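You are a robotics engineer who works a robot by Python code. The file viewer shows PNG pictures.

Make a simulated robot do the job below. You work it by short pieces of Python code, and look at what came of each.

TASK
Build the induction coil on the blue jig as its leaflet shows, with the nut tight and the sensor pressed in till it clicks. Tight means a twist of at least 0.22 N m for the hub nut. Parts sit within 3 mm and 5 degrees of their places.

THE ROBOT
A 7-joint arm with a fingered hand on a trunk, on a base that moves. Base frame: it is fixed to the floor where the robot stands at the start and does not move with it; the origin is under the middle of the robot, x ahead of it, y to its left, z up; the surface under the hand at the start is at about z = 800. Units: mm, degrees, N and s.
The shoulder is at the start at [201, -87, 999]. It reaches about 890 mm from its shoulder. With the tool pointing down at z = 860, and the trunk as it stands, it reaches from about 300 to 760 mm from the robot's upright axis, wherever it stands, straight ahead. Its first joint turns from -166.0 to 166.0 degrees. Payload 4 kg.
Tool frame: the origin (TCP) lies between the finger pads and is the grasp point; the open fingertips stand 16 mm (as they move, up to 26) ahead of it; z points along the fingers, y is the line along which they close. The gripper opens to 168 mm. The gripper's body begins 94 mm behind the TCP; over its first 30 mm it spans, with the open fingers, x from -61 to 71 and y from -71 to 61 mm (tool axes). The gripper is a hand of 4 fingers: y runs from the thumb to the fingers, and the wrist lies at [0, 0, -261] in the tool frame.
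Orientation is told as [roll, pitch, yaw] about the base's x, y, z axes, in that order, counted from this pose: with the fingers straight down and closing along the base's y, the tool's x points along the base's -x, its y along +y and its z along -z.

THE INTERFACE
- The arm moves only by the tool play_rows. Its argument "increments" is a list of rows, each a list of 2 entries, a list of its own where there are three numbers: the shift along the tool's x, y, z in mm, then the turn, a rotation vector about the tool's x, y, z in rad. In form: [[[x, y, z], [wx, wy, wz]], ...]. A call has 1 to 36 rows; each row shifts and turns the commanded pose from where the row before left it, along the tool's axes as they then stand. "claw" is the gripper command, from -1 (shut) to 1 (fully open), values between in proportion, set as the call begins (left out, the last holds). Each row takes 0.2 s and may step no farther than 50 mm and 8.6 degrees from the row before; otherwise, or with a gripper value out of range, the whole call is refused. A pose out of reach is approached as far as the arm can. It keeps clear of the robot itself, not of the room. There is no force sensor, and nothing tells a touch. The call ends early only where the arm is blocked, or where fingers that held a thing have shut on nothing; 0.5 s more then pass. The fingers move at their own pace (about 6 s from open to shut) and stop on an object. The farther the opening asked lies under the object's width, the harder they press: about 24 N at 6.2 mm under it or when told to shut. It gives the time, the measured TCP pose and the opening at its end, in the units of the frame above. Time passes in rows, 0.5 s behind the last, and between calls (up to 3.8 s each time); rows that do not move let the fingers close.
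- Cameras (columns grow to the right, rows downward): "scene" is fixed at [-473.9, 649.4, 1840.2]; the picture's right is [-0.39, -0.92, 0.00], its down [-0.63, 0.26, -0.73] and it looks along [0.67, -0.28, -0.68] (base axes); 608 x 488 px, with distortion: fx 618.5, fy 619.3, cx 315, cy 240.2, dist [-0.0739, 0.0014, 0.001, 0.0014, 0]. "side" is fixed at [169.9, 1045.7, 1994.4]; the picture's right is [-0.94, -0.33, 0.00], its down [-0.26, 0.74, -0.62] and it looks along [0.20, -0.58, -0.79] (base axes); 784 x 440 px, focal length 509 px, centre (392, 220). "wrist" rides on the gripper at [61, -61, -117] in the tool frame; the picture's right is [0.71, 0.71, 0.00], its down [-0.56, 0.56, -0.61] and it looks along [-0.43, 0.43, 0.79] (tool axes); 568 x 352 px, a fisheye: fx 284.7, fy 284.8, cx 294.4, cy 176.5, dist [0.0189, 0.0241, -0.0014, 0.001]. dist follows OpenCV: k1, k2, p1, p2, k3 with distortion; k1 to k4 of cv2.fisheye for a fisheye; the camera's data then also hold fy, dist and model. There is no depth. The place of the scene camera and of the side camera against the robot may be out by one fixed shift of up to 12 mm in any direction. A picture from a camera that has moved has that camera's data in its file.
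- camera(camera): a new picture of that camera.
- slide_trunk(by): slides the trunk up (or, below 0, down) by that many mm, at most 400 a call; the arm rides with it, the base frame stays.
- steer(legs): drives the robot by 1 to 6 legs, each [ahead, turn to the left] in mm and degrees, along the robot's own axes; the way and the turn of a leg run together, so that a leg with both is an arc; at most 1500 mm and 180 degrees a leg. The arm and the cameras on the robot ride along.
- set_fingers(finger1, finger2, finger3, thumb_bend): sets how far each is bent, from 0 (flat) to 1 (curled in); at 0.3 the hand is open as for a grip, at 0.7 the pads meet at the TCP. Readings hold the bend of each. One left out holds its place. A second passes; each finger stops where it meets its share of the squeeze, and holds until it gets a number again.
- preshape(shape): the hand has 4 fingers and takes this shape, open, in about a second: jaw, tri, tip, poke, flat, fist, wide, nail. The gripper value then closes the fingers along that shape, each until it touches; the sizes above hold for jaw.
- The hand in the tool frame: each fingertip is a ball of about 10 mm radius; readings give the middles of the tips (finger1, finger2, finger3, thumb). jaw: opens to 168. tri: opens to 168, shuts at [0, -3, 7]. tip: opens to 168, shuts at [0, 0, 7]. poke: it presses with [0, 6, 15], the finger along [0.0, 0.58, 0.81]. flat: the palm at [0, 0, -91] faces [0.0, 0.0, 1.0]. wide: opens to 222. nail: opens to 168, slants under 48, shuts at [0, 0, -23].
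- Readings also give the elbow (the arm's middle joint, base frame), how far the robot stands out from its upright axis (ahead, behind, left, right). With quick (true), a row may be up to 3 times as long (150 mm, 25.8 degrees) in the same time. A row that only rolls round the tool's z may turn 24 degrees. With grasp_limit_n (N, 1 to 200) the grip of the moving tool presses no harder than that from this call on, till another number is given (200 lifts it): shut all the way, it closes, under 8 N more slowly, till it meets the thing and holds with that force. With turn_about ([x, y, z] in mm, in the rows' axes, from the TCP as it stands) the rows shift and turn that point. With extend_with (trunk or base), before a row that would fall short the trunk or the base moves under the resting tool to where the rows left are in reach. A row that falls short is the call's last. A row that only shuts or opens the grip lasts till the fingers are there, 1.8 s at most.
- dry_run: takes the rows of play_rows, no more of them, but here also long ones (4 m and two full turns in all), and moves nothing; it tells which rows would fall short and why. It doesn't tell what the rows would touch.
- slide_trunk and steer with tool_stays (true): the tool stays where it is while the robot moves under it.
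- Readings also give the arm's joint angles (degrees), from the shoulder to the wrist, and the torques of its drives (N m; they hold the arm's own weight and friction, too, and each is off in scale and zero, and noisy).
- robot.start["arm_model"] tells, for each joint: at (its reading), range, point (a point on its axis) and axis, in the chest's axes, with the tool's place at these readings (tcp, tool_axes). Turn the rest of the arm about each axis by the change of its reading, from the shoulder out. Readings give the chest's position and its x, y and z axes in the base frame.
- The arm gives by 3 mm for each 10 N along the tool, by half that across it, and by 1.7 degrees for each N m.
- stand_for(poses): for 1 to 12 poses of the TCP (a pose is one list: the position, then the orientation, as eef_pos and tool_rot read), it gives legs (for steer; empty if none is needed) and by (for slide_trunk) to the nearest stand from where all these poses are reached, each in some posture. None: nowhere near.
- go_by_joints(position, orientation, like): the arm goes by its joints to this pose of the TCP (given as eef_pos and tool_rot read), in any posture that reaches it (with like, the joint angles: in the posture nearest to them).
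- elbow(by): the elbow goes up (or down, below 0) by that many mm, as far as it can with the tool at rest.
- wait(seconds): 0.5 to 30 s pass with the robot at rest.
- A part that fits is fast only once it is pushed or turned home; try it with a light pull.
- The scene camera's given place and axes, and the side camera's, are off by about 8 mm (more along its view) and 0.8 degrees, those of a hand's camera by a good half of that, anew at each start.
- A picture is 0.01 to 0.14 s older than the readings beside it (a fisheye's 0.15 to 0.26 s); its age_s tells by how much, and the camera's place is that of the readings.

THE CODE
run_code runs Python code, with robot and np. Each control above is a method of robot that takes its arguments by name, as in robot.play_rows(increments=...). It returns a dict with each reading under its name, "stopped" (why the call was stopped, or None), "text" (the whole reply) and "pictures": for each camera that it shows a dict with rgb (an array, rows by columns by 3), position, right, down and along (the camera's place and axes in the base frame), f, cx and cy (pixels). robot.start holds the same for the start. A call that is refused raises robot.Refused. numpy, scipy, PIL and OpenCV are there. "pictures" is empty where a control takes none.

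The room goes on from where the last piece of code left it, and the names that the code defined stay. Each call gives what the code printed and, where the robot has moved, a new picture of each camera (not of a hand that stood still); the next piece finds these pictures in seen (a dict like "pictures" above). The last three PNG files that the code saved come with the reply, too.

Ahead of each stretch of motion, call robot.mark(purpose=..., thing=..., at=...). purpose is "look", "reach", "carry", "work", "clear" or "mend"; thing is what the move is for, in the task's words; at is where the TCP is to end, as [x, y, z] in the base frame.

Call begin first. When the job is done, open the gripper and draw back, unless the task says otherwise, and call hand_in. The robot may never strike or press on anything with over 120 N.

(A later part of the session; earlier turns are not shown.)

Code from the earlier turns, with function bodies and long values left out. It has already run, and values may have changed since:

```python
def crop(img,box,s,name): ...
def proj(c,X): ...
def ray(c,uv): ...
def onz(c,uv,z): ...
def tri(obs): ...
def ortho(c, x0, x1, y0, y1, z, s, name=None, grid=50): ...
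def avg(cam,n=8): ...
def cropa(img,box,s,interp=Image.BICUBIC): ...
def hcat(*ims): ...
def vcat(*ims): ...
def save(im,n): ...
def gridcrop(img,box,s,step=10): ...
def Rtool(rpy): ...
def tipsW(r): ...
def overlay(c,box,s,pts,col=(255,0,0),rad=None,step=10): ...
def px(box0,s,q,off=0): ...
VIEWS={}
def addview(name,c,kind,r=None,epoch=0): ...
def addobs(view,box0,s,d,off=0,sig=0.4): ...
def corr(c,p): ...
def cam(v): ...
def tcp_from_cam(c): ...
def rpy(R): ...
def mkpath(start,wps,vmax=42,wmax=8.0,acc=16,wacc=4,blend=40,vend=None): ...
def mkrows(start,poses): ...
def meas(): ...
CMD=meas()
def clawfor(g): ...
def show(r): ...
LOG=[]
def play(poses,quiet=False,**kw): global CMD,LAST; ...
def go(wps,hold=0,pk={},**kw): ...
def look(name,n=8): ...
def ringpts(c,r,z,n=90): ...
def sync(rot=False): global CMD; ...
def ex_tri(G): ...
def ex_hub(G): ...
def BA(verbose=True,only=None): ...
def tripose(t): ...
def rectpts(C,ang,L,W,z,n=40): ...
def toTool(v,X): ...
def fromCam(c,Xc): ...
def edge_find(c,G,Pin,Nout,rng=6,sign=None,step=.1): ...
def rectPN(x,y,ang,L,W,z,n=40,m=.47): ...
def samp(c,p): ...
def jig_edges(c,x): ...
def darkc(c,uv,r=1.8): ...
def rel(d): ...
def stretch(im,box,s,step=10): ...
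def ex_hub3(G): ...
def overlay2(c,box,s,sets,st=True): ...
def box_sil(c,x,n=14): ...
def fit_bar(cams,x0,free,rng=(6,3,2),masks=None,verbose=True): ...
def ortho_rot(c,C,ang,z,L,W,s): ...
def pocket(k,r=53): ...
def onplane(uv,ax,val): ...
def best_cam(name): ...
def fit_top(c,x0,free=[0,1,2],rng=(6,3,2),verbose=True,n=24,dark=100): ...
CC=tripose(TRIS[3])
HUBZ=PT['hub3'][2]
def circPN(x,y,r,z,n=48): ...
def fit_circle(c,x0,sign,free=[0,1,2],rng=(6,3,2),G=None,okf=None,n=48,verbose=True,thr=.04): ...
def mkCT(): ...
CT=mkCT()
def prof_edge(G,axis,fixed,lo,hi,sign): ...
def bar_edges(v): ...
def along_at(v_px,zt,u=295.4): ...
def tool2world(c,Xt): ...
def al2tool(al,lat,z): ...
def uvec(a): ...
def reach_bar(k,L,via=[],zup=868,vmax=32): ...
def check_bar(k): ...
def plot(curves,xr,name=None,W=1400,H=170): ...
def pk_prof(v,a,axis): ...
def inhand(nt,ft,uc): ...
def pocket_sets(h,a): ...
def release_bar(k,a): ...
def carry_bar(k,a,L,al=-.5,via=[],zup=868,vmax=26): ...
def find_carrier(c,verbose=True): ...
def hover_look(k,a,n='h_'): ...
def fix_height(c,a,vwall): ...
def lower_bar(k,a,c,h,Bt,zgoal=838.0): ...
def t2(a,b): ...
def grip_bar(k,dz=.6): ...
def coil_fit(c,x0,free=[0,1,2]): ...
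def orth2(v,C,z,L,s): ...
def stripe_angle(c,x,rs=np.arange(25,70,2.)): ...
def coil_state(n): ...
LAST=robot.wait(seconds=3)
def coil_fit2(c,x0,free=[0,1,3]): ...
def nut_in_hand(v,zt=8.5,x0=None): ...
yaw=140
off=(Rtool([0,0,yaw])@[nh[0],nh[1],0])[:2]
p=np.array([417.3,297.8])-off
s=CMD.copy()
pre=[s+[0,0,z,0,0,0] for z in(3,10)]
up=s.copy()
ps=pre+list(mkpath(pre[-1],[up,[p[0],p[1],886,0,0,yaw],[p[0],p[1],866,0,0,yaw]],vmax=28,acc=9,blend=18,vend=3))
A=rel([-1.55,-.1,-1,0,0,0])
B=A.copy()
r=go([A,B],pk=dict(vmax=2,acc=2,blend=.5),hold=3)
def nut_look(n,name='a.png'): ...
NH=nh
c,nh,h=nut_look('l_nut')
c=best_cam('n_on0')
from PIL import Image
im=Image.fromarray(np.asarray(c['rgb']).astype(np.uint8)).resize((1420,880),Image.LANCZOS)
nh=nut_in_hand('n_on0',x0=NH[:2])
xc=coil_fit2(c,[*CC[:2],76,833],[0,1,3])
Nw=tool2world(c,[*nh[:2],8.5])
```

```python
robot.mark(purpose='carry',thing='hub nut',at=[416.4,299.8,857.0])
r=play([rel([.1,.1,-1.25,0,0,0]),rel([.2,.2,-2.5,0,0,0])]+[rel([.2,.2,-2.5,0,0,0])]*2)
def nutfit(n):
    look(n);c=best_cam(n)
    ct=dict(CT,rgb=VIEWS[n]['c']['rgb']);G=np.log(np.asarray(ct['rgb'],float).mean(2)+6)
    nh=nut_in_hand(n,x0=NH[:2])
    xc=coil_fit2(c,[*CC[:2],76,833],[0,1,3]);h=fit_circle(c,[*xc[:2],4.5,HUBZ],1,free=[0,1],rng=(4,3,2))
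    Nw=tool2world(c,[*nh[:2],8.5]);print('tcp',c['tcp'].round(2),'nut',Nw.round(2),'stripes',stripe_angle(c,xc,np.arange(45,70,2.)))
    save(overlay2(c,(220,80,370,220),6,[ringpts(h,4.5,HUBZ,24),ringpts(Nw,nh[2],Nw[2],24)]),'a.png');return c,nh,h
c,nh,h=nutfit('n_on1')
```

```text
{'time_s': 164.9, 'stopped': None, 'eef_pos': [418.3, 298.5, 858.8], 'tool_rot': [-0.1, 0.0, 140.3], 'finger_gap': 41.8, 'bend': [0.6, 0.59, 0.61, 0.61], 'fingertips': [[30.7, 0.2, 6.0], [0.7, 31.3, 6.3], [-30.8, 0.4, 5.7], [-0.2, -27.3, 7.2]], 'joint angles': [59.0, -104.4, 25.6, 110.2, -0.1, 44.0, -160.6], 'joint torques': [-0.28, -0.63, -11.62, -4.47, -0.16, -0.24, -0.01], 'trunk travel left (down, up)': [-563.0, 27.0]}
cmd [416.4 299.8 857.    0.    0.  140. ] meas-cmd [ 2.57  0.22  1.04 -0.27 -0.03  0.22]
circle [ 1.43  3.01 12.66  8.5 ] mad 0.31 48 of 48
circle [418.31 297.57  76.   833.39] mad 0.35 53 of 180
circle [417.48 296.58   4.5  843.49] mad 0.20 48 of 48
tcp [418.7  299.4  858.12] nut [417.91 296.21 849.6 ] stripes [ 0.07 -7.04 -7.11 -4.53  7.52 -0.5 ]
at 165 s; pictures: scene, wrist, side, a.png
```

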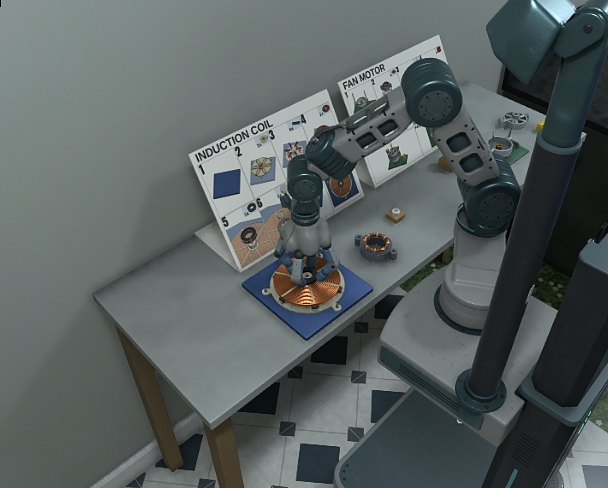

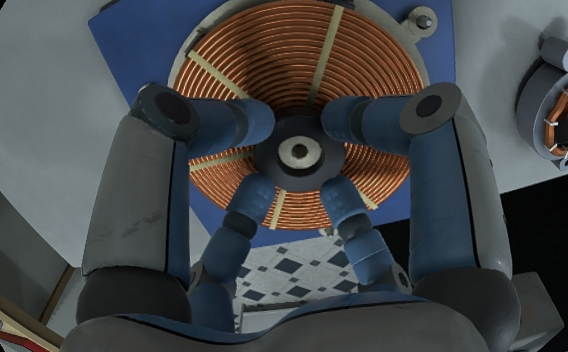

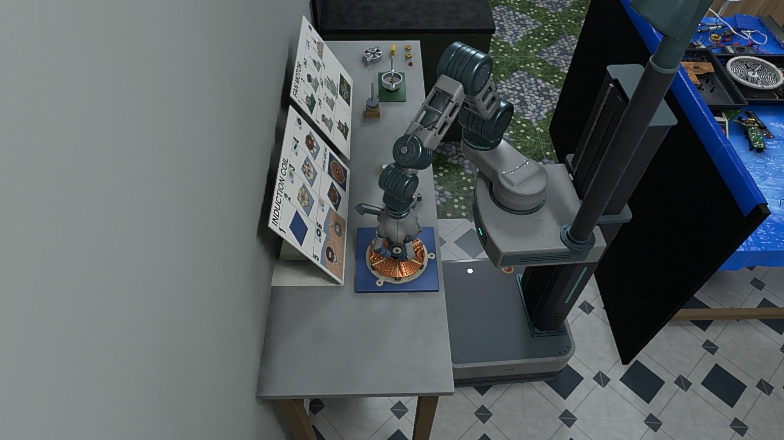

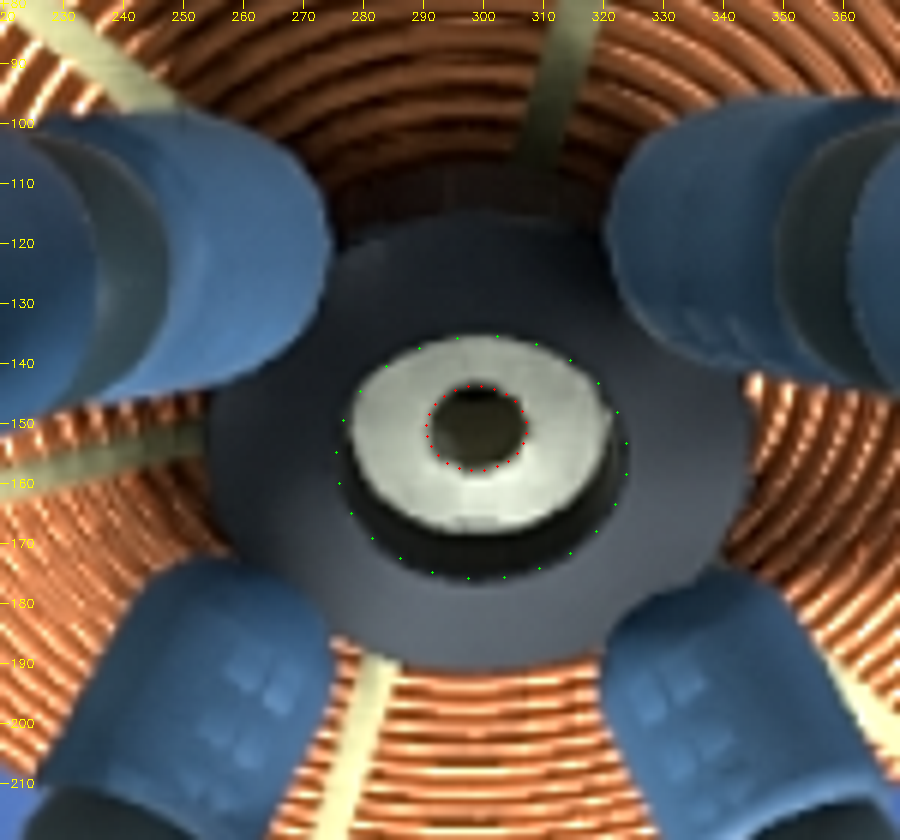

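```python
for l in LOG:
    cm,m,r=l
    d=m-cm;d[3:]=(d[3:]+180)%360-180
    print(round(r['time_s'],1),cm.round(0),'cam',d.round(1),'eef',(np.array(r['eef_pos'])-cm[:3]).round(1),r['joint angles'][6],r['joint torques'])
```

```text
3.16, -0.31, 0.06, 0.05]
30.0 [368. 472. 818.   0.   0.  30.] cam [ 1.9  0.4  1.4 -0.1  0.   0. ] eef [0.3 1.  0.8] -39.6 [0.26, -0.7, -13.37, -3.94, -0.15, 0.08, -0.04]
31.6 [368. 472. 840.   0.   0.  30.] cam [-0.3 -0.3  0.3 -0.2  0.1 -0. ] eef [ 0.1 -0.9  1.6] -39.5 [0.17, -0.19, -13.26, -5.11, -0.02, 0.03, -0.03]
35.7 [452. 339. 846.   0.   0.   6.] cam [ 0.6 -1.1  1.2 -0.1  0.1  0.1] eef [-0.3 -2.3  1.9] -31.9 [-0.11, -0.48, -10.89, -4.49, 0.03, 0.04, -0.03]
37.4 [452. 339. 836.   0.   0.   6.] cam [ 1.  -0.8  1.2 -0.2  0.2  0.3] eef [ 1.  -0.1  1.9] -31.8 [-0.43, -0.24, -10.04, -4.06, 0.0, -0.09, -0.05]
37.9 [451. 338. 836.   0.   0.   6.] cam [ 0.8  0.6  3.  -0.2 -0.   0.1] eef [1.3 0.6 2.3] -31.6 [-0.75, -1.05, -9.31, -3.09, -0.36, 0.09, -0.01]
39.7 [451. 338. 836.   0.   0.   6.] cam [ 0.6  1.8  1.5 -0.  -0.   0.2] eef [ 0.7 -0.3  1.3] -31.6 [0.0, -0.38, -10.83, -4.28, -0.04, 0.09, -0.03]
42.8 [296. 431. 817.   0.   0.  40.] cam [-0.4 -0.4  1.2 -0.   0.  -0.2] eef [-0.8 -0.2  1. ] -37.1 [0.47, -0.06, -11.47, -3.95, 0.22, 0.02, -0.03]
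44.8 [296. 431. 817.   0.   0.  40.] cam [ 1.   0.2  1.3  0.1 -0.  -0.2] eef [-0.9 -0.9  2.1] -37.2 [0.6, 0.31, -9.98, -3.06, 0.25, 0.23, -0.05]
48.1 [398. 348. 845.   0.   0.  66.] cam [ 0.4 -0.5  0.6 -0.2  0.  -0.3] eef [-0.7 -2.2  1.6] -81.0 [-0.12, -0.42, -10.46, -4.38, 0.08, 0.01, -0.01]
49.6 [399. 348. 837.   0.   0.  66.] cam [-0.   0.4  1.7 -0.2  0.1 -0.1] eef [-0.3 -1.1  1.7] -81.6 [-0.33, -0.4, -10.14, -4.18, -0.09, -0.17, -0.04]
51.0 [399. 348. 837.   0.   0.  66.] cam [-0.9 -1.1  0.8 -0.1  0.2  0.1] eef [ 1.7 -0.6 -0.3] -81.6 [0.06, -0.25, -10.54, -4.21, 0.03, 0.01, -0.02]
54.7 [321. 521. 817.   0.   0.  -3.] cam [ 0.9  0.5  0.7  0.  -0.1 -0.1] eef [0.6 0.4 0.9] -0.8 [0.21, -0.38, -14.56, -4.53, 0.03, -0.01, -0.02]
56.4 [321. 521. 817.   0.   0.  -3.] cam [ 0.1  0.9  1.6  0.1 -0.1 -0.1] eef [-0.2  0.4  3.5] -0.7 [-0.26, -0.41, -12.46, -4.02, 0.09, 0.0, -0.04]
60.3 [366. 305. 845.   0.   0. -54.] cam [ 0.8  0.3  2.2 -0.  -0.2  0.1] eef [ 0.8 -0.9  3.6] 43.4 [0.05, -0.35, -8.57, -4.21, 0.01, 0.02, -0.05]
61.8 [365. 306. 837.   0.   0. -54.] cam [ 0.8  0.2  1.7 -0.  -0.2  0.2] eef [ 0.9 -1.   1.5] 44.1 [-0.02, -0.36, -8.92, -4.14, 0.0, -0.1, -0.02]
63.2 [365. 306. 837.   0.   0. -54.] cam [ 0.9  0.2  1.6 -0.  -0.2  0.2] eef [ 1.  -0.9  1.4] 44.1 [0.21, -0.29, -9.21, -4.09, -0.02, 0.02, -0.02]
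67.5 [ 457.   -8.  817.    0.    0. -128.] cam [1.8 1.7 0.5 0.1 0.2 0. ] eef [ 0.1 -0.2  0.9] 60.5 [0.56, -0.43, -9.27, -3.25, 0.05, -0.01, -0.02]
69.5 [ 457.   -8.  817.    0.    0. -128.] cam [0.4 0.8 3.2 0.1 0.3 0.2] eef [ 0.3 -0.7  2.2] 60.5 [0.57, 0.1, -7.6, -2.74, 0.1, 0.01, -0.06]
74.0 [ 435.  249.  845.    0.    0. -114.] cam [ 0.6 -0.1  0.   0.2  0.  -0.1] eef [ 0.9 -0.3  1.1] 86.8 [0.33, -0.34, -13.17, -4.96, -0.03, -0.02, -0.06]
75.5 [ 435.  249.  838.    0.    0. -114.] cam [-0.  -0.1  1.2  0.2  0.1  0. ] eef [ 0.5 -0.9  2. ] 86.9 [-0.13, -0.53, -11.81, -4.3, -0.17, -0.08, -0.01]
77.1 [ 435.  249.  838.    0.    0. -114.] cam [ 0.9 -1.6  0.8  0.2  0.1 -0.1] eef [ 0.1 -2.3  1.1] 86.9 [-0.11, -0.7, -12.88, -4.81, -0.24, -0.02, -0.04]
81.4 [ 662.  -49.  836.    0.    0. -115.] cam [ 0.1 -0.2  0.7  0.   0.2 -0. ] eef [ 1.3 -1.5  0.6] 32.0 [0.25, -0.49, -16.08, -5.34, 0.01, 0.0, -0.03]
83.1 [ 663.  -48.  817.    0.    0. -115.] cam [0.5 0.4 1.1 0.  0.4 0. ] eef [-0.1 -1.5  0.6] 31.4 [0.01, -0.31, -16.04, -5.44, -0.03, 0.01, -0.03]
84.9 [ 663.  -48.  817.    0.    0. -115.] cam [-0.3  0.2  2.8  0.   0.4  0.2] eef [-0.7 -1.3  3.4] 31.4 [0.19, 0.07, -13.66, -4.2, 0.14, -0.08, -0.03]
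90.2 [470. 289. 845.   0.   0. -54.] cam [ 0.6  0.3  1.4 -0.1  0.2 -0. ] eef [0.  0.5 0.9] 25.8 [0.33, -0.44, -14.44, -5.16, -0.05, 0.04, -0.03]
91.7 [470. 288. 837.   0.   0. -54.] cam [ 0.7  0.6  2.8 -0.2  0.3  0. ] eef [ 1.1 -0.8  3.5] 25.8 [-0.1, -0.57, -13.12, -4.72, -0.15, -0.07, -0.02]
93.1 [470. 288. 837.   0.   0. -54.] cam [ 0.6  0.7  0.8 -0.1  0.2 -0.1] eef [-0.8 -0.8  1.7] 25.8 [0.23, -0.26, -14.28, -5.17, 0.0, -0.01, -0.04]
98.6 [ 598. -275.  817.    0.    0.    1.] cam [ 0.6 -0.3  2.1 -0.2  0.  -0.3] eef [-0.5  0.3  0. ] -112.8 [0.04, -0.14, -15.7, -5.51, 0.02, -0.04, -0.02]
100.2 [ 598. -275.  817.    0.    0.    1.] cam [ 1.   0.6  2.2 -0.2 -0.1 -0.3] eef [ 0.5 -0.2  3.4] -112.7 [0.31, -0.34, -14.37, -4.47, 0.06, -0.08, -0.04]
106.3 [383. 254. 845.   0.   0.   6.] cam [-1.1 -0.2  0.2 -0.2 -0.1 -0.2] eef [-0.7  0.   0.5] -25.2 [0.26, -0.42, -12.78, -4.82, 0.03, 0.04, -0.02]
107.6 [383. 254. 839.   0.   0.   6.] cam [ 0.5  0.7 -0.2 -0.1 -0.1 -0.2] eef [0.1 0.3 1.2] -25.4 [0.65, -0.59, -11.54, -2.92, -0.06, 0.82, -0.01]
109.0 [383. 254. 839.   0.   0.   6.] cam [-0.   0.1 -0.6 -0.2 -0.2 -0.2] eef [-1.8 -1.2  0.9] -25.3 [0.05, -0.4, -12.37, -4.72, 0.0, 0.04, -0.04]
113.9 [ 564. -140.  816.    0.    0.    6.] cam [-2.  -0.3  2.1 -0.   0.1 -0.1] eef [-2.2 -0.1  2.8] -99.4 [0.21, -0.33, -13.93, -4.67, 0.01, 0.04, -0.04]
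116.3 [ 565. -140.  817.    0.    0.    6.] cam [-1.4 -0.6  6.2 -0.1 -0.1  0.1] eef [-1.7 -0.4  6. ] -99.6 [-0.12, 0.53, -9.47, -3.45, 0.15, -0.23, -0.02]
117.4 [ 565. -140.  839.    0.    0.    6.] cam [-1.2 -0.9 -2.3 -0.  -0.  -0. ] eef [-1.1  0.5 -1.9] -99.5 [-0.19, 0.08, -13.39, -5.06, 0.01, 0.07, -0.04]
123.8 [ 564. -139.  832.    0.    0.    6.] cam [ 0.8 -0.6  0.   0.   0.  -0.1] eef [ 1.  -1.2 -1.6] -99.5 [0.05, -0.37, -13.75, -4.78, 0.04, -0.01, -0.03]
125.6 [ 564. -139.  814.    0.    0.    6.] cam [ 1.8 -1.9  2.4  0.  -0.  -0.1] eef [-0.1  0.3  1.2] -99.6 [-0.33, 0.23, -11.98, -4.05, -0.03, 0.21, -0.06]
126.9 [ 564. -139.  814.    0.    0.    6.] cam [ 1.7 -1.6  2.5  0.1 -0.1 -0.1] eef [-0.2  0.5  1.3] -99.5 [0.21, -0.11, -12.14, -4.18, -0.13, 0.12, -0.1]
128.6 [ 564. -139.  827.    0.    0.    6.] cam [ 1.3 -1.1 -0.5  0.1 -0.  -0.1] eef [-1.1 -1.  -0.7] -99.6 [0.22, -0.29, -14.93, -5.8, 0.01, 0.01, -0.02]
131.4 [ 562. -137.  825.    0.    0.    6.] cam [ 1.8 -1.4 -0.5 -0.1 -0.  -0. ] eef [ 0.4 -1.8  0.6] -99.4 [0.33, -0.26, -13.47, -4.75, -0.01, 0.02, -0.04]
132.9 [ 562. -137.  813.    0.    0.    6.] cam [ 1.2 -1.   1.2 -0.1 -0.  -0. ] eef [ 0.9 -1.6  2.6] -99.4 [-0.07, -0.3, -12.45, -4.13, 0.01, -0.01, -0.03]
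134.1 [ 562. -137.  813.    0.    0.    6.] cam [ 1.3 -1.2  1.4 -0.   0.1 -0. ] eef [ 1.1 -1.8  2.8] -99.5 [-0.54, -0.11, -11.83, -4.08, 0.0, 0.11, -0.03]
135.1 [ 562. -137.  813.    0.    0.    6.] cam [ 0.5 -1.3  2.2 -0.   0.1 -0.1] eef [ 1.  -1.8  3. ] -99.5 [-0.21, -0.44, -11.93, -3.79, -0.05, -0.06, -0.02]
136.8 [ 562. -137.  822.    0.    0.    6.] cam [ 1.4  0.4 -1.   0.   0.  -0.1] eef [ 0.4  0.1 -0.2] -99.2 [0.23, -0.28, -15.26, -5.69, 0.01, 0.02, -0.07]
146.8 [418. 296. 852.   0.   0.   8.] cam [ 1.6  0.1  0.   0.3  0.  -0. ] eef [ 1.3 -1.1  0.3] -29.2 [0.09, -0.44, -15.31, -6.02, -0.02, 0.04, -0.03]
149.1 [416. 297. 839.   0.   0.   8.] cam [ 2.3  1.3  3.   0.3 -0.  -0.1] eef [ 1.9 -0.6  3.5] -28.8 [-0.04, -0.31, -12.97, -4.9, -0.07, -0.21, -0.03]
150.1 [416. 297. 840.   0.   0.   8.] cam [ 1.  -0.5  0.9  0.4  0.1  0. ] eef [ 0.1 -2.2  0.4] -28.8 [0.31, -0.34, -13.68, -5.05, -0.04, 0.02, -0.04]
150.9 [416. 297. 862.   0.   0.   8.] cam [ 0.5 -0.5 -0.1  0.3  0.1  0. ] eef [ 0.1 -1.5  0. ] -28.5 [-0.3, -0.15, -13.05, -5.45, -0.05, 0.11, -0.05]
155.1 [250. 582. 817.   0.   0.  78.] cam [ 1.7  0.7  0.4 -0.1 -0.1  0. ] eef [0.8 0.  0.8] -70.8 [0.43, 0.34, -16.14, -5.05, 0.26, -0.07, -0.05]
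156.2 [249. 581. 818.   0.   0.  78.] cam [ 1.8 -0.3  0.3 -0.3 -0.2 -0.1] eef [ 0.6 -0.4  0.3] -70.8 [0.84, -0.23, -17.65, -5.37, 0.02, 0.05, 0.0]
161.4 [418. 300. 866.   0.   0. 140.] cam [ 2.8  0.6 -0.3 -0.1  0.1 -0.3] eef [ 1.8  0.1 -0.6] -160.3 [0.0, -0.11, -13.14, -5.48, 0.02, -0.04, -0.03]
163.5 [416. 300. 860.   0.   0. 140.] cam [ 2.8  0.5 -1.  -0.2  0.   0.2] eef [ 2.  -1.2 -0.2] -160.5 [-0.34, -0.76, -13.51, -5.52, -0.25, -0.09, -0.01]
164.9 [416. 300. 857.   0.   0. 140.] cam [ 2.6  0.2  1.  -0.3 -0.   0.2] eef [ 1.9 -1.3  1.8] -160.6 [-0.28, -0.63, -11.62, -4.47, -0.16, -0.24, -0.01]
at 165 s; pictures: none, as the robot has not moved
```

```python
OFF=np.array([1.4,2.9,0])
def axis_of(P,off=None):
    off=OFF if off is None else off
    return (P[:3]+Rtool(P[3:])@off)[:2]
def screw(dang,dz,daxis=(0,0),hold=2,wmax=8.4,off=None,**kw):
    off=OFF if off is None else off
    a0=axis_of(CMD,off);P0=CMD.copy()
    for n in range(1,60):
        k=np.arange(n);v=np.minimum(wmax,np.minimum(4*(k+1),4*(n-k)))
        if v.sum()>=abs(dang):break
    s=np.cumsum(v)/v.sum();ps=[]
    for t in s:
        yaw=P0[5]-dang*t;a=a0+np.array(daxis)*t;o=Rtool([0,0,yaw])@off
        ps.append([a[0]-o[0],a[1]-o[1],P0[2]+dz*t,0,0,yaw])
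    robot.mark(purpose='work',thing='hub nut',at=[round(float(x),1) for x in ps[-1][:3]])
    return play(ps+[ps[-1]]*hold,**kw)
print(axis_of(CMD))
r=screw(150,-0.8,(0.9,0.4))
c,nh,h=nutfit('n_s1')
```

```text
[415.64955597 296.66569088]
{'time_s': 169.6, 'stopped': None, 'eef_pos': [419.0, 293.9, 858.4], 'tool_rot': [0.2, -0.2, -10.0], 'finger_gap': 42.6, 'bend': [0.6, 0.59, 0.61, 0.61], 'fingertips': [[30.7, 0.2, 6.0], [0.1, 33.8, 6.0], [-29.1, 0.1, 6.0], [-0.3, -28.7, 5.4]], 'joint angles': [67.7, -111.7, 29.0, 104.6, 0.1, 46.2, -11.9], 'joint torques': [1.0, 0.5, -12.49, -4.22, 0.52, 0.41, -0.01], 'trunk travel left (down, up)': [-563.0, 27.0]}
cmd [417.4 294.  856.2   0.    0.  -10. ] meas-cmd [ 1.14  1.65  1.66  0.1  -0.06  0.05]
circle [ 1.38  2.71 12.53  8.5 ] mad 0.26 48 of 48
circle [418.69 298.65  76.   832.99] mad 0.26 66 of 180
circle [418.61 298.49   4.5  843.49] mad 0.11 48 of 48
tcp [418.83 294.91 857.83] nut [417.95 297.84 849.33] stripes [ 6.31  3.09 -0.82 -0.43  6.5   3.41]
at 170 s; pictures: scene, wrist, side, a.png
```

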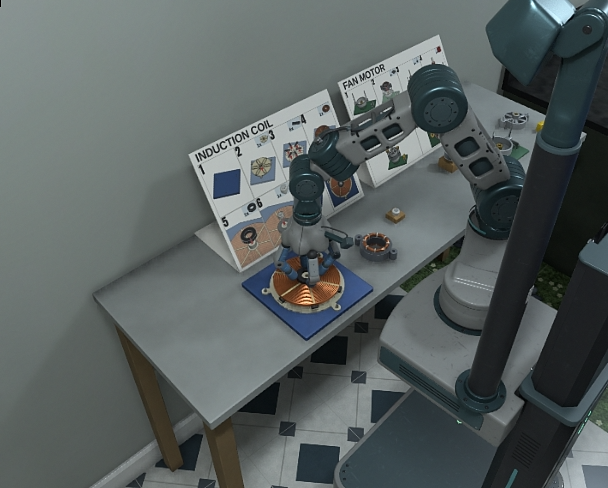

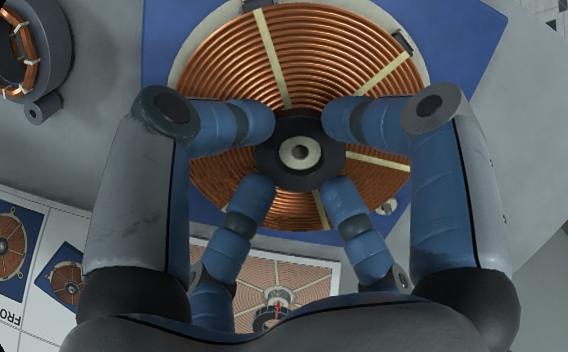

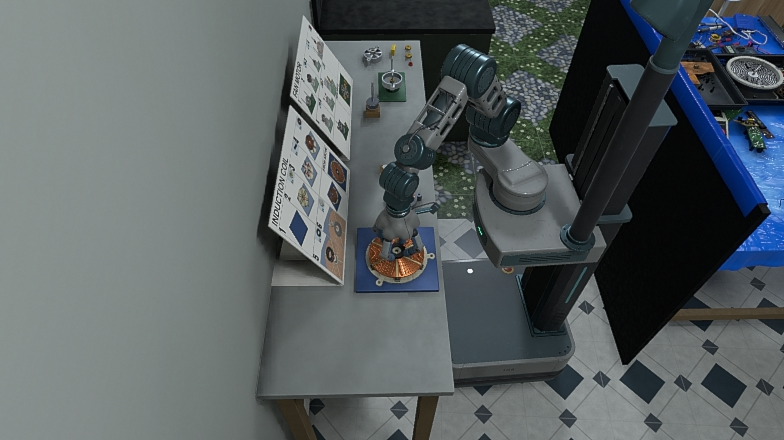

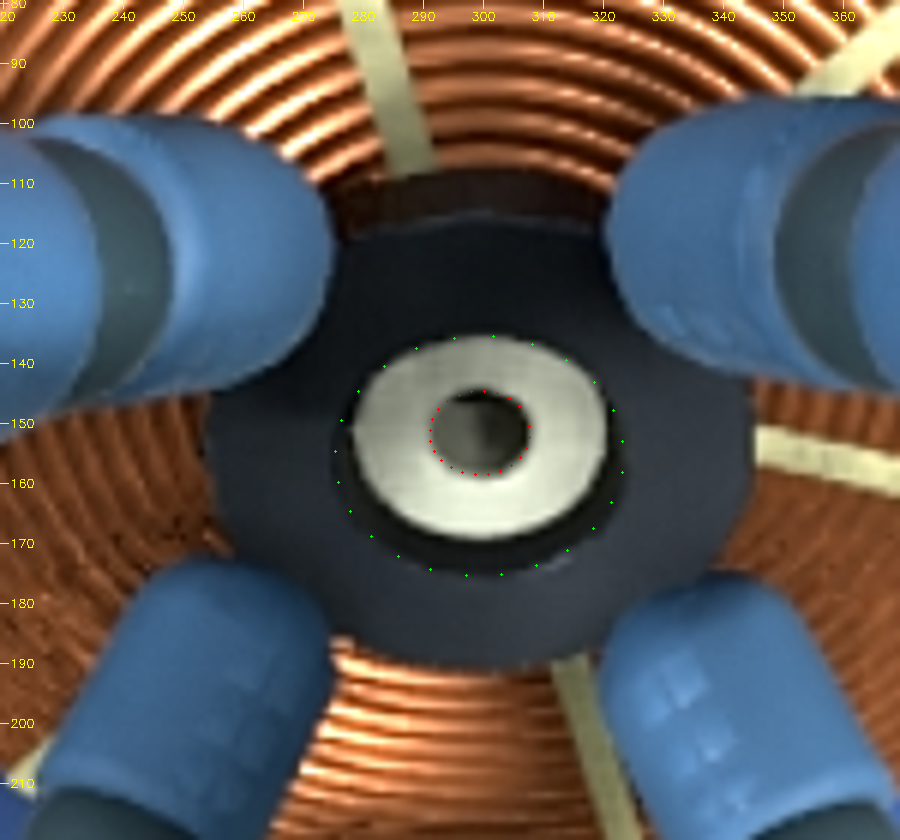

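```python
r=screw(182,-1.0,(0.6,0.4),hold=3)
c,nh,h=nutfit('n_s2')
print(LAST["joints allow a turn about the tool's z of"])
```

```text
{'time_s': 175.4, 'stopped': None, 'eef_pos': [418.2, 299.3, 857.8], 'tool_rot': [0.0, -0.2, 167.7], 'finger_gap': 43.0, 'bend': [0.6, 0.59, 0.61, 0.6], 'fingertips': [[30.7, 0.2, 6.0], [0.2, 31.8, 6.0], [-29.5, -0.2, 6.0], [-0.3, -28.7, 5.4]], 'joint angles': [76.3, -119.0, 34.2, 96.0, -0.1, 49.9, 169.2], 'joint torques': [-0.9, -1.03, -15.01, -6.4, -0.39, -0.47, -0.05], 'trunk travel left (down, up)': [-563.0, 27.0]}
cmd [ 416.4  300.6  855.2    0.     0.  -192. ] meas-cmd [ 3.79 -0.69  1.9   0.06 -0.03 -0.23]
circle [ 1.15  2.63 12.56  8.5 ] mad 0.29 48 of 48
circle [419.93 296.9   76.   833.3 ] mad 0.20 61 of 180
circle [419.07 296.13   4.5  843.49] mad 0.10 48 of 48
tcp [419.24 299.75 857.15] nut [419.8  296.92 848.65] stripes [ 0.07  5.29  3.15  4.79  6.32 -0.32]
[0.0, -340.0]
at 175 s; pictures: scene, wrist, side, a.png
```

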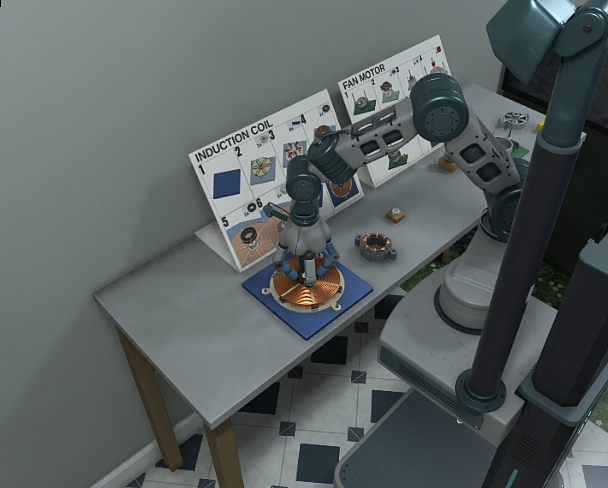

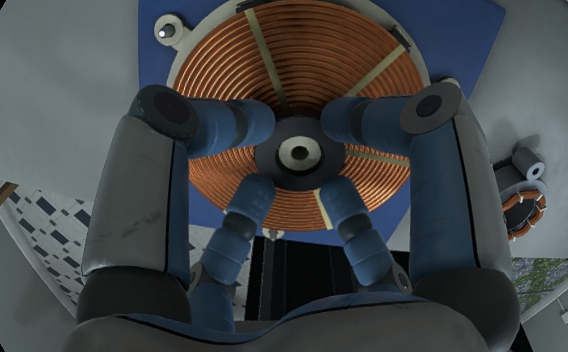

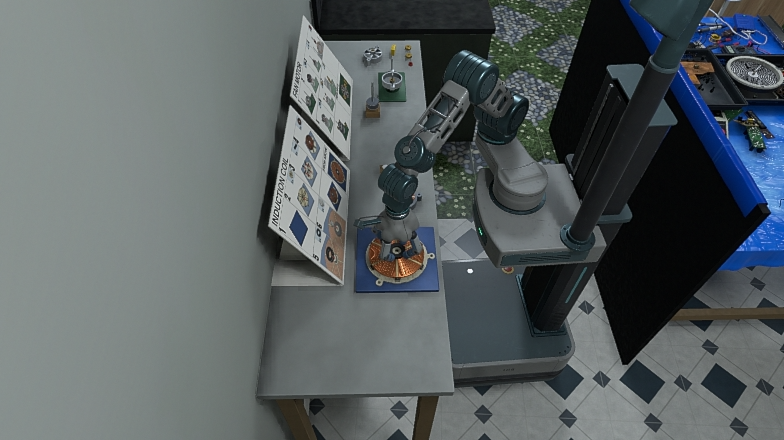

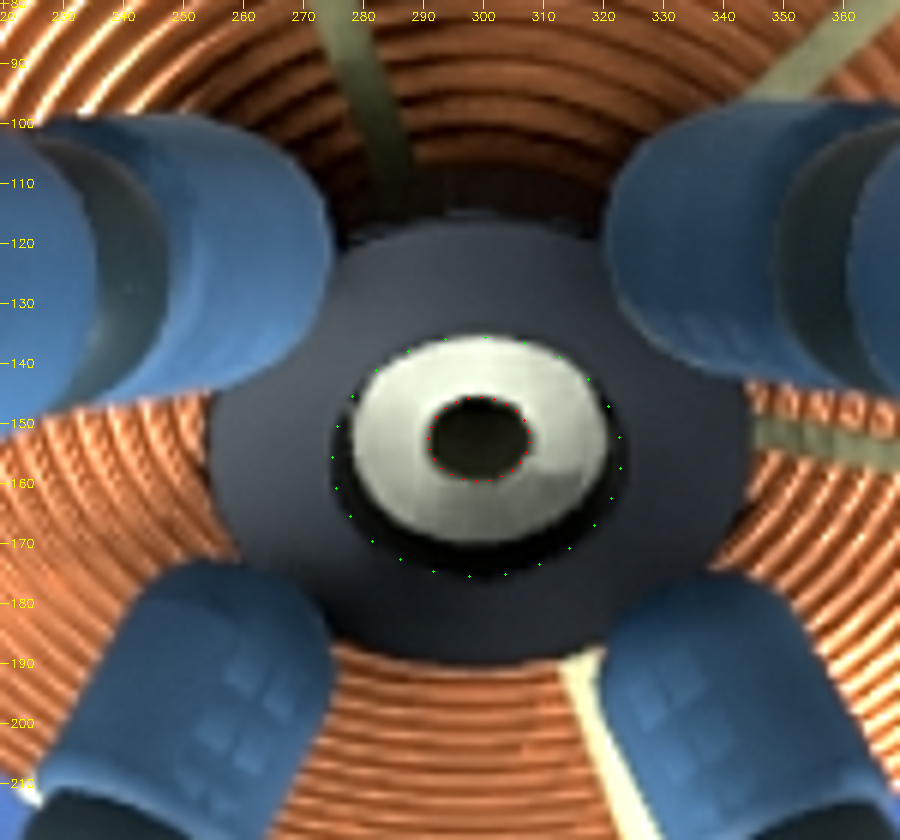

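```python
def rollsteps(total,wmax=23.5,acc=8.0):
    for n in range(1,60):
        k=np.arange(n);v=np.minimum(wmax,np.minimum(acc*(k+1),acc*(n-k)))
        if v.sum()>=abs(total):break
    return np.cumsum(v)/v.sum()*total
AX=np.array([416.85,297.3])
def rewind(total,xyz,gap=60,hold=3):
    P0=CMD.copy();ps=[P0.copy()]
    for a in rollsteps(total): ps.append([*xyz,0,0,P0[5]+a])
    robot.mark(purpose='reach',thing='hub nut',at=[round(float(x),1) for x in xyz])
    return play(ps+[ps[-1]]*hold,claw=clawfor(gap))
r=rewind(332,[*AX,854.6])
look('n_r1');c=best_cam('n_r1');print(c['tcp'])
xc=coil_fit2(c,[*CC[:2],76,833],[0,1,3]);h=fit_circle(c,[*xc[:2],4.5,HUBZ],1,free=[0,1],rng=(4,3,2))
G=np.log(np.asarray(c['rgb'],float).mean(2)+6)
nn=fit_circle(c,[*h[:2],12.6,847],None,G=G,rng=(3,2,1.5),thr=.05,free=[0,1])
print('nut top',847-((h[:2]-nn[:2])@uvec(CMD[5]+45)[:2])/0.65, stripe_angle(c,xc,np.arange(45,70,2.)))
save(overlay2(c,(220,80,370,220),6,[ringpts(h,4.5,HUBZ,24),ringpts(nn,12.6,847,24)]),'a.png')
```

```text
{'time_s': 180.3, 'stopped': None, 'eef_pos': [417.5, 297.2, 855.5], 'tool_rot': [-0.1, -0.1, 139.9], 'finger_gap': 62.0, 'bend': [0.56, 0.56, 0.56, 0.55], 'fingertips': [[40.0, -0.1, 6.3], [0.6, 39.9, 7.5], [-38.6, 0.3, 6.3], [0.2, -39.1, 5.8]], 'joint angles': [56.9, -102.3, 24.6, 112.4, 0.0, 42.8, -160.3], 'joint torques': [-0.08, -0.26, -12.65, -5.34, 0.05, -0.06, 0.01], 'trunk travel left (down, up)': [-563.0, 27.0]}
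cmd [416.8 297.3 854.6   0.    0.  140. ] meas-cmd [ 2.46  1.2   1.4  -0.14  0.04 -0.1 ]
[418.4529828  297.99792075 855.45044247]
circle [418.33 298.14  76.   833.15] mad 0.30 51 of 180
circle [417.66 297.18   4.5  843.49] mad 0.11 48 of 48
circle [417.55 296.77  12.6  847.  ] mad 0.25 48 of 48
nut top 847.2298998765343 [-0.29  0.01 -0.08 -3.74  3.45 -0.95]
at 180 s; pictures: scene, wrist, side, a.png
```

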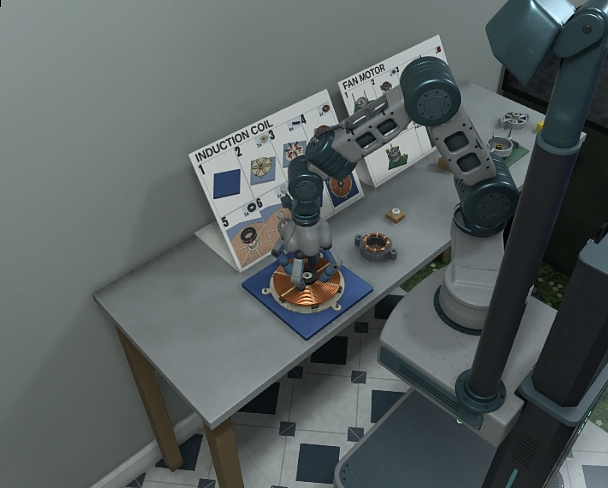

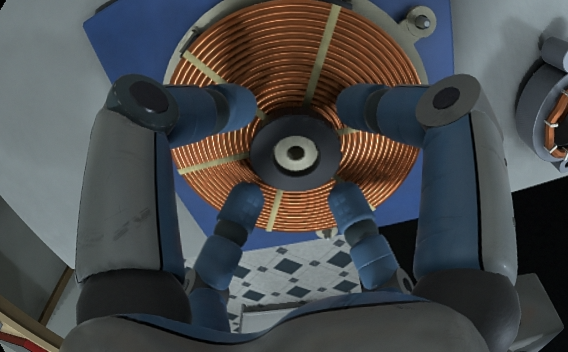

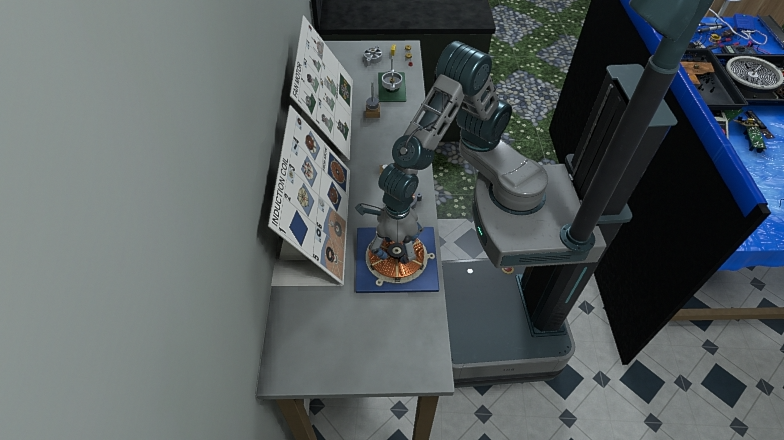

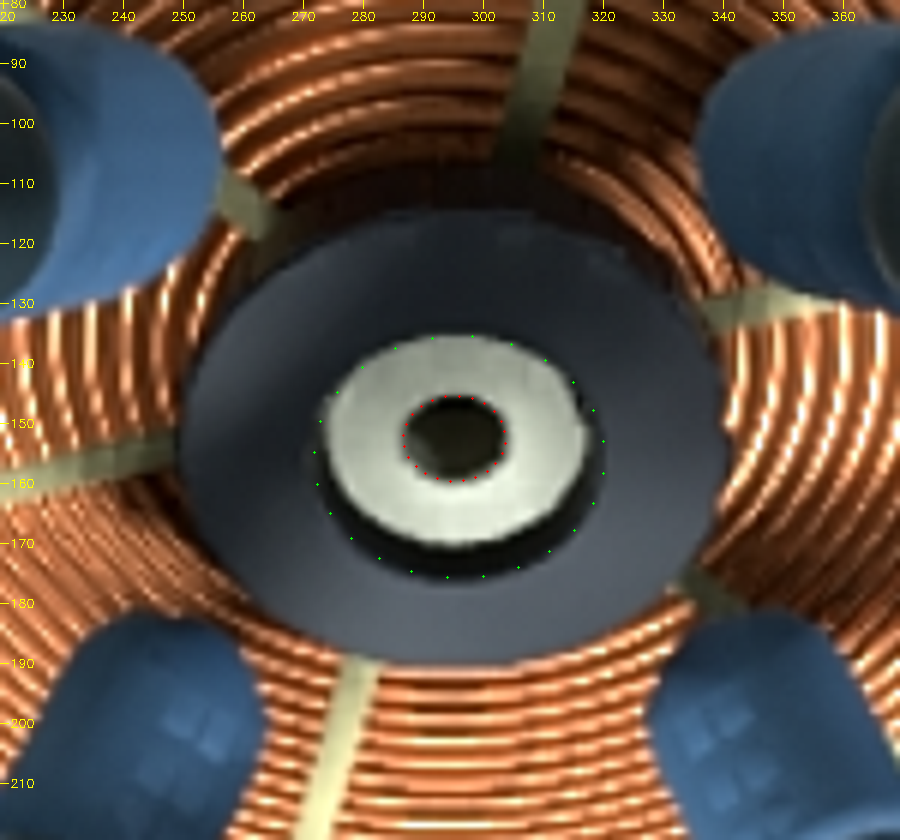

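```python
def screw2(total,dz,grip=None,wmax=16,hold=2,**kw):
    P0=CMD.copy();ps=[P0.copy()] if grip else []
    A=rollsteps(total,wmax=wmax,acc=min(wmax,6))
    for i,a in enumerate(A):
        z=P0[2]+(dz*a/total if wmax<8.6 else (dz if i==len(A)-1 else dz/2))
        ps.append([P0[0],P0[1],z,0,0,P0[5]-a])
    robot.mark(purpose='work',thing='hub nut',at=[round(float(x),1) for x in ps[-1][:3]])
    if grip: kw.update(claw=-1,grasp_limit_n=grip)
    return play(ps+[ps[-1]]*hold,**kw)
def nutz(n,z0=845.5):
    look(n);c=best_cam(n);print(c['tcp'])
    xc=coil_fit2(c,[*CC[:2],76,833],[0,1,3]);h=fit_circle(c,[*xc[:2],4.5,HUBZ],1,free=[0,1],rng=(4,3,2))
    G=np.log(np.asarray(c['rgb'],float).mean(2)+6)
    nn=fit_circle(c,[*h[:2],12.6,z0],None,G=G,rng=(2,1.5,1),thr=.05,free=[0,1])
    print('nut top',z0-((h[:2]-nn[:2])@uvec(CMD[5]+45)[:2])/0.65, 'tcp-coil',c['tcp'][2]-xc[3],stripe_angle(c,xc,np.arange(45,70,2.)))
    save(overlay2(c,(220,80,370,220),6,[ringpts(h,4.5,HUBZ,24),ringpts(nn,12.6,z0,24)]),'a.png');return c,h,xc
r=screw2(170,-1.0,grip=12,hold=3)
c,h,xc=nutz('n_s3',846.2)
```

```text
{'time_s': 184.9, 'stopped': None, 'eef_pos': [418.7, 297.0, 855.2], 'tool_rot': [0.0, 0.1, -29.9], 'finger_gap': 43.8, 'bend': [0.6, 0.6, 0.6, 0.6], 'fingertips': [[30.0, -0.5, 5.5], [-0.2, 30.5, 6.9], [-31.3, 0.0, 5.5], [0.5, -30.2, 5.3]], 'joint angles': [66.1, -110.5, 29.2, 105.0, 0.0, 45.9, 8.5], 'joint torques': [0.19, 0.02, -14.19, -5.29, 0.06, 0.02, -0.07], 'trunk travel left (down, up)': [-563.0, 27.0]}
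cmd [416.8 297.3 853.6   0.    0.  -30. ] meas-cmd [ 1.68  0.04  0.62 -0.12  0.15  0.05]
[418.66453154 297.32188919 854.41015419]
circle [419.56 299.12  76.   832.22] mad 0.18 50 of 180
circle [419.1  298.15   4.5  843.49] mad 0.11 48 of 48
circle [419.18 297.95  12.6  846.2 ] mad 0.13 48 of 48
nut top 846.229017703992 tcp-coil 22.190558598540292 [-0.3  -3.53 -0.19  0.28 -4.5  -3.42]
at 185 s; pictures: scene, wrist, side, a.png
```

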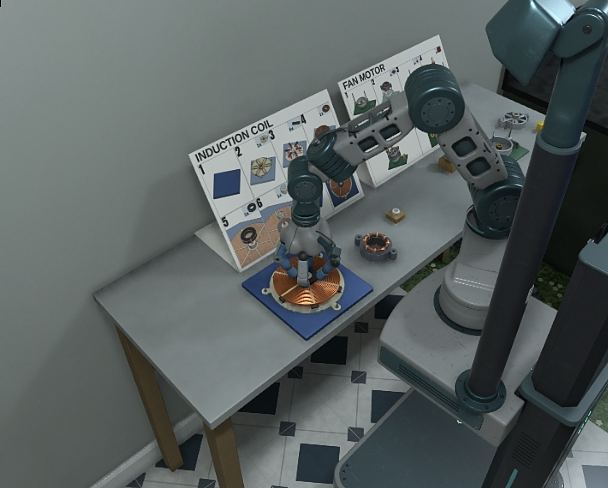

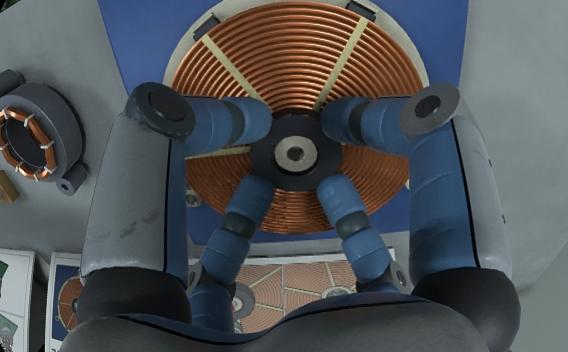

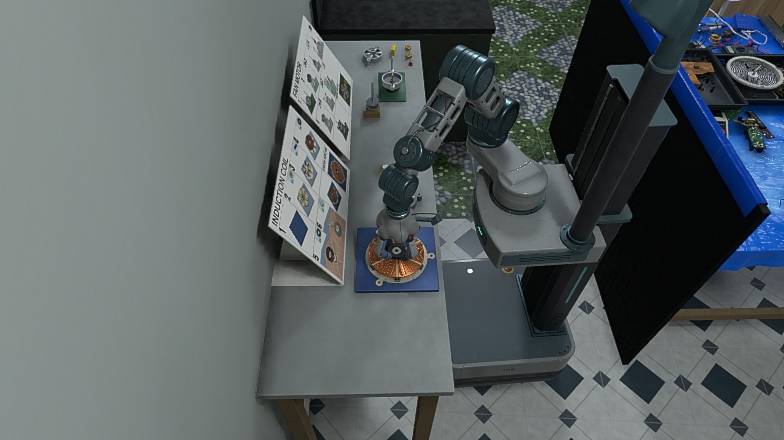

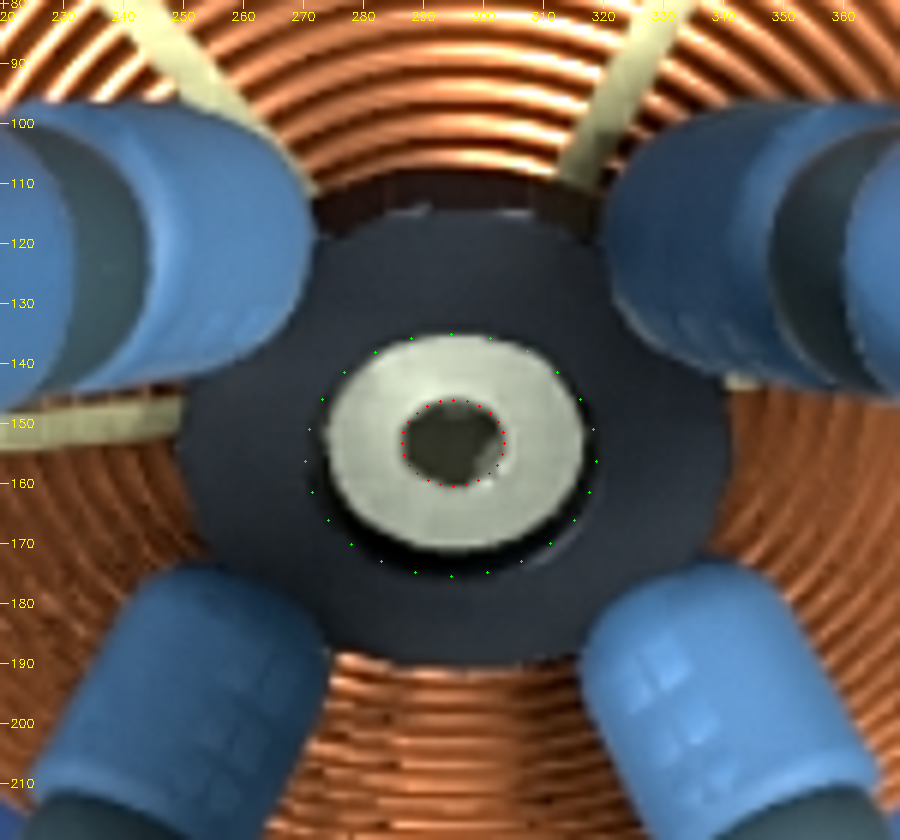

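```python
r=screw2(162,-0.9,hold=3)
c,h,xc=nutz('n_s4',845.3)
```

```text
{'time_s': 188.4, 'stopped': None, 'eef_pos': [418.8, 297.8, 855.4], 'tool_rot': [0.0, -0.1, 168.0], 'finger_gap': 43.6, 'bend': [0.6, 0.6, 0.6, 0.6], 'fingertips': [[30.0, -0.5, 5.5], [-0.1, 30.0, 6.1], [-31.3, 0.0, 5.5], [0.5, -30.2, 5.3]], 'joint angles': [76.1, -118.7, 33.9, 97.0, -0.1, 49.1, 168.8], 'joint torques': [-0.04, -0.27, -14.96, -5.65, -0.02, -0.1, -0.02], 'trunk travel left (down, up)': [-563.0, 27.0]}
cmd [ 416.8  297.3  852.7    0.     0.  -192. ] meas-cmd [ 3.01  0.02  2.11 -0.05 -0.06  0.02]
[419.38019848 297.70985568 854.80696099]
circle [419.73 297.03  76.   834.13] mad 0.11 56 of 180
circle [418.34 296.21   4.5  843.49] mad 0.10 48 of 48
circle [418.15 296.12  12.6  845.3 ] mad 0.11 48 of 48
nut top 845.6070497574269 tcp-coil 20.674198692467257 [ 0.15  3.68  3.5   5.59  6.37 -0.09]
at 188 s; pictures: scene, wrist, side, a.png
```

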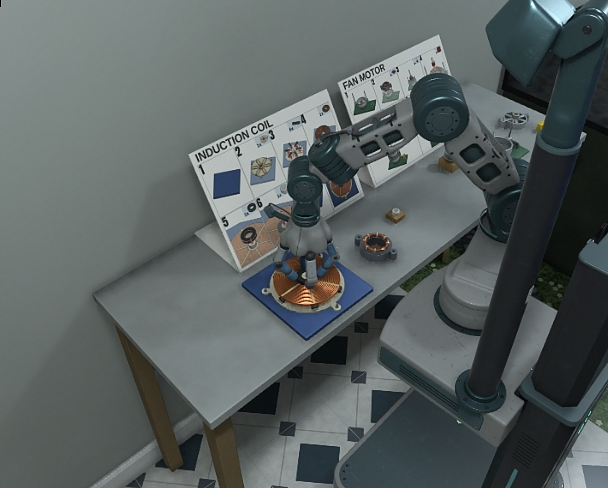

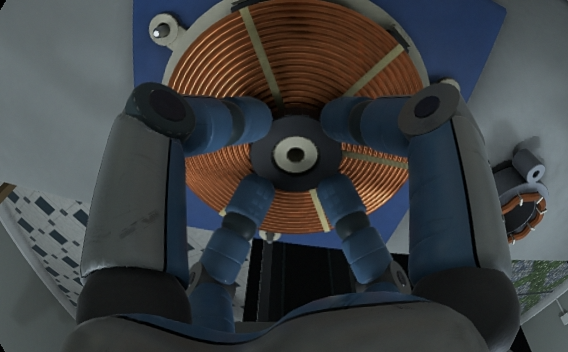

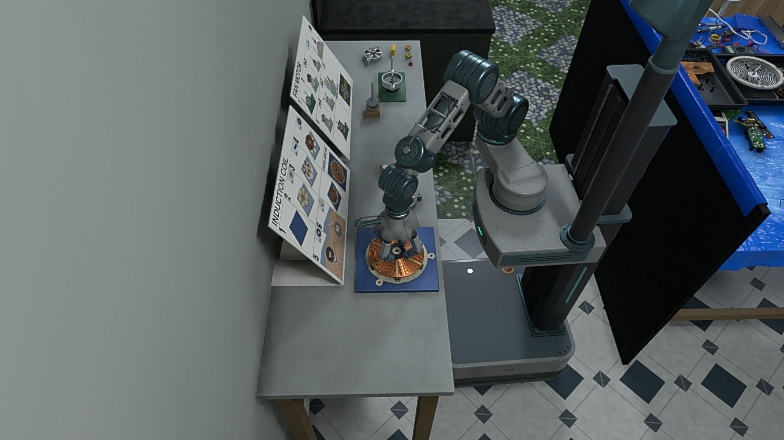

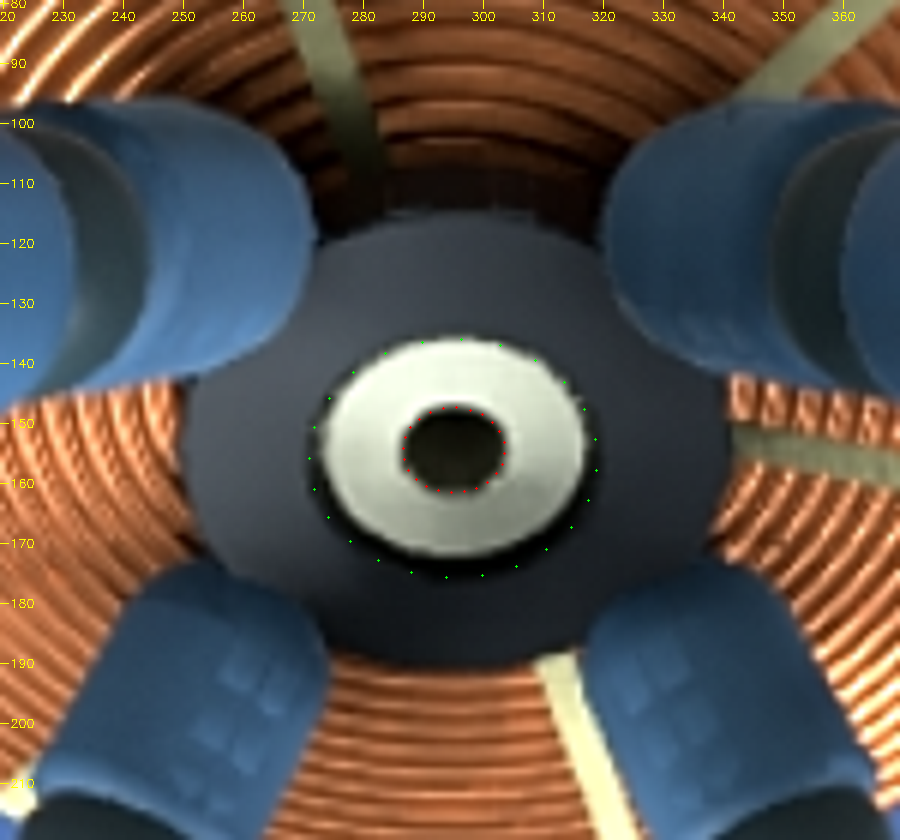

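```python
r=rewind(338,[*AX,852.9],hold=0)
r=screw2(85,-0.5,grip=12,hold=3,wmax=12)
c,h,xc=nutz('n_s5',844.9)
```

```text
{'time_s': 193.2, 'stopped': None, 'eef_pos': [418.7, 297.8, 855.5], 'tool_rot': [-0.1, 0.1, 146.1], 'finger_gap': 61.4, 'bend': [0.56, 0.56, 0.56, 0.55], 'fingertips': [[40.3, 0.2, 6.3], [0.2, 40.3, 7.2], [-40.2, 0.0, 6.4], [0.0, -40.0, 5.9]], 'joint angles': [58.3, -103.7, 25.7, 111.2, 0.2, 43.1, -166.6], 'joint torques': [-0.33, 0.09, -12.6, -5.23, -0.04, 0.03, 0.03], 'trunk travel left (down, up)': [-563.0, 27.0]}
cmd [416.8 297.3 852.9   0.    0.  146. ] meas-cmd [ 2.04  0.98  0.75 -0.08  0.16  0.08]
{'time_s': 196.9, 'stopped': None, 'eef_pos': [418.5, 297.7, 855.1], 'tool_rot': [0.0, -0.2, 61.4], 'finger_gap': 44.3, 'bend': [0.61, 0.6, 0.6, 0.59], 'fingertips': [[29.5, -0.3, 5.4], [0.0, 30.6, 6.5], [-29.4, 0.2, 6.3], [0.2, -29.5, 6.1]], 'joint angles': [60.7, -105.6, 26.7, 109.6, -0.1, 43.4, -82.1], 'joint torques': [0.75, 0.81, -13.3, -5.24, 0.64, 0.04, -0.02], 'trunk travel left (down, up)': [-563.0, 27.0]}
cmd [416.8 297.3 852.4   0.    0.   61. ] meas-cmd [ 2.69 -0.45  1.44  0.03 -0.2   0.37]
[419.06893122 297.42321863 854.16793709]
circle [418.38 298.09  76.   834.59] mad 0.19 55 of 180
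circle [417.98 298.07   4.5  843.49] mad 0.19 48 of 48
circle [418.14 298.55  12.6  844.9 ] mad 0.32 48 of 48
nut top 845.5371663654819 tcp-coil 19.582746232963814 [ 1.69 -0.01  0.2  -5.22 -0.17  1.58]
at 197 s; pictures: scene, wrist, side, a.png
```

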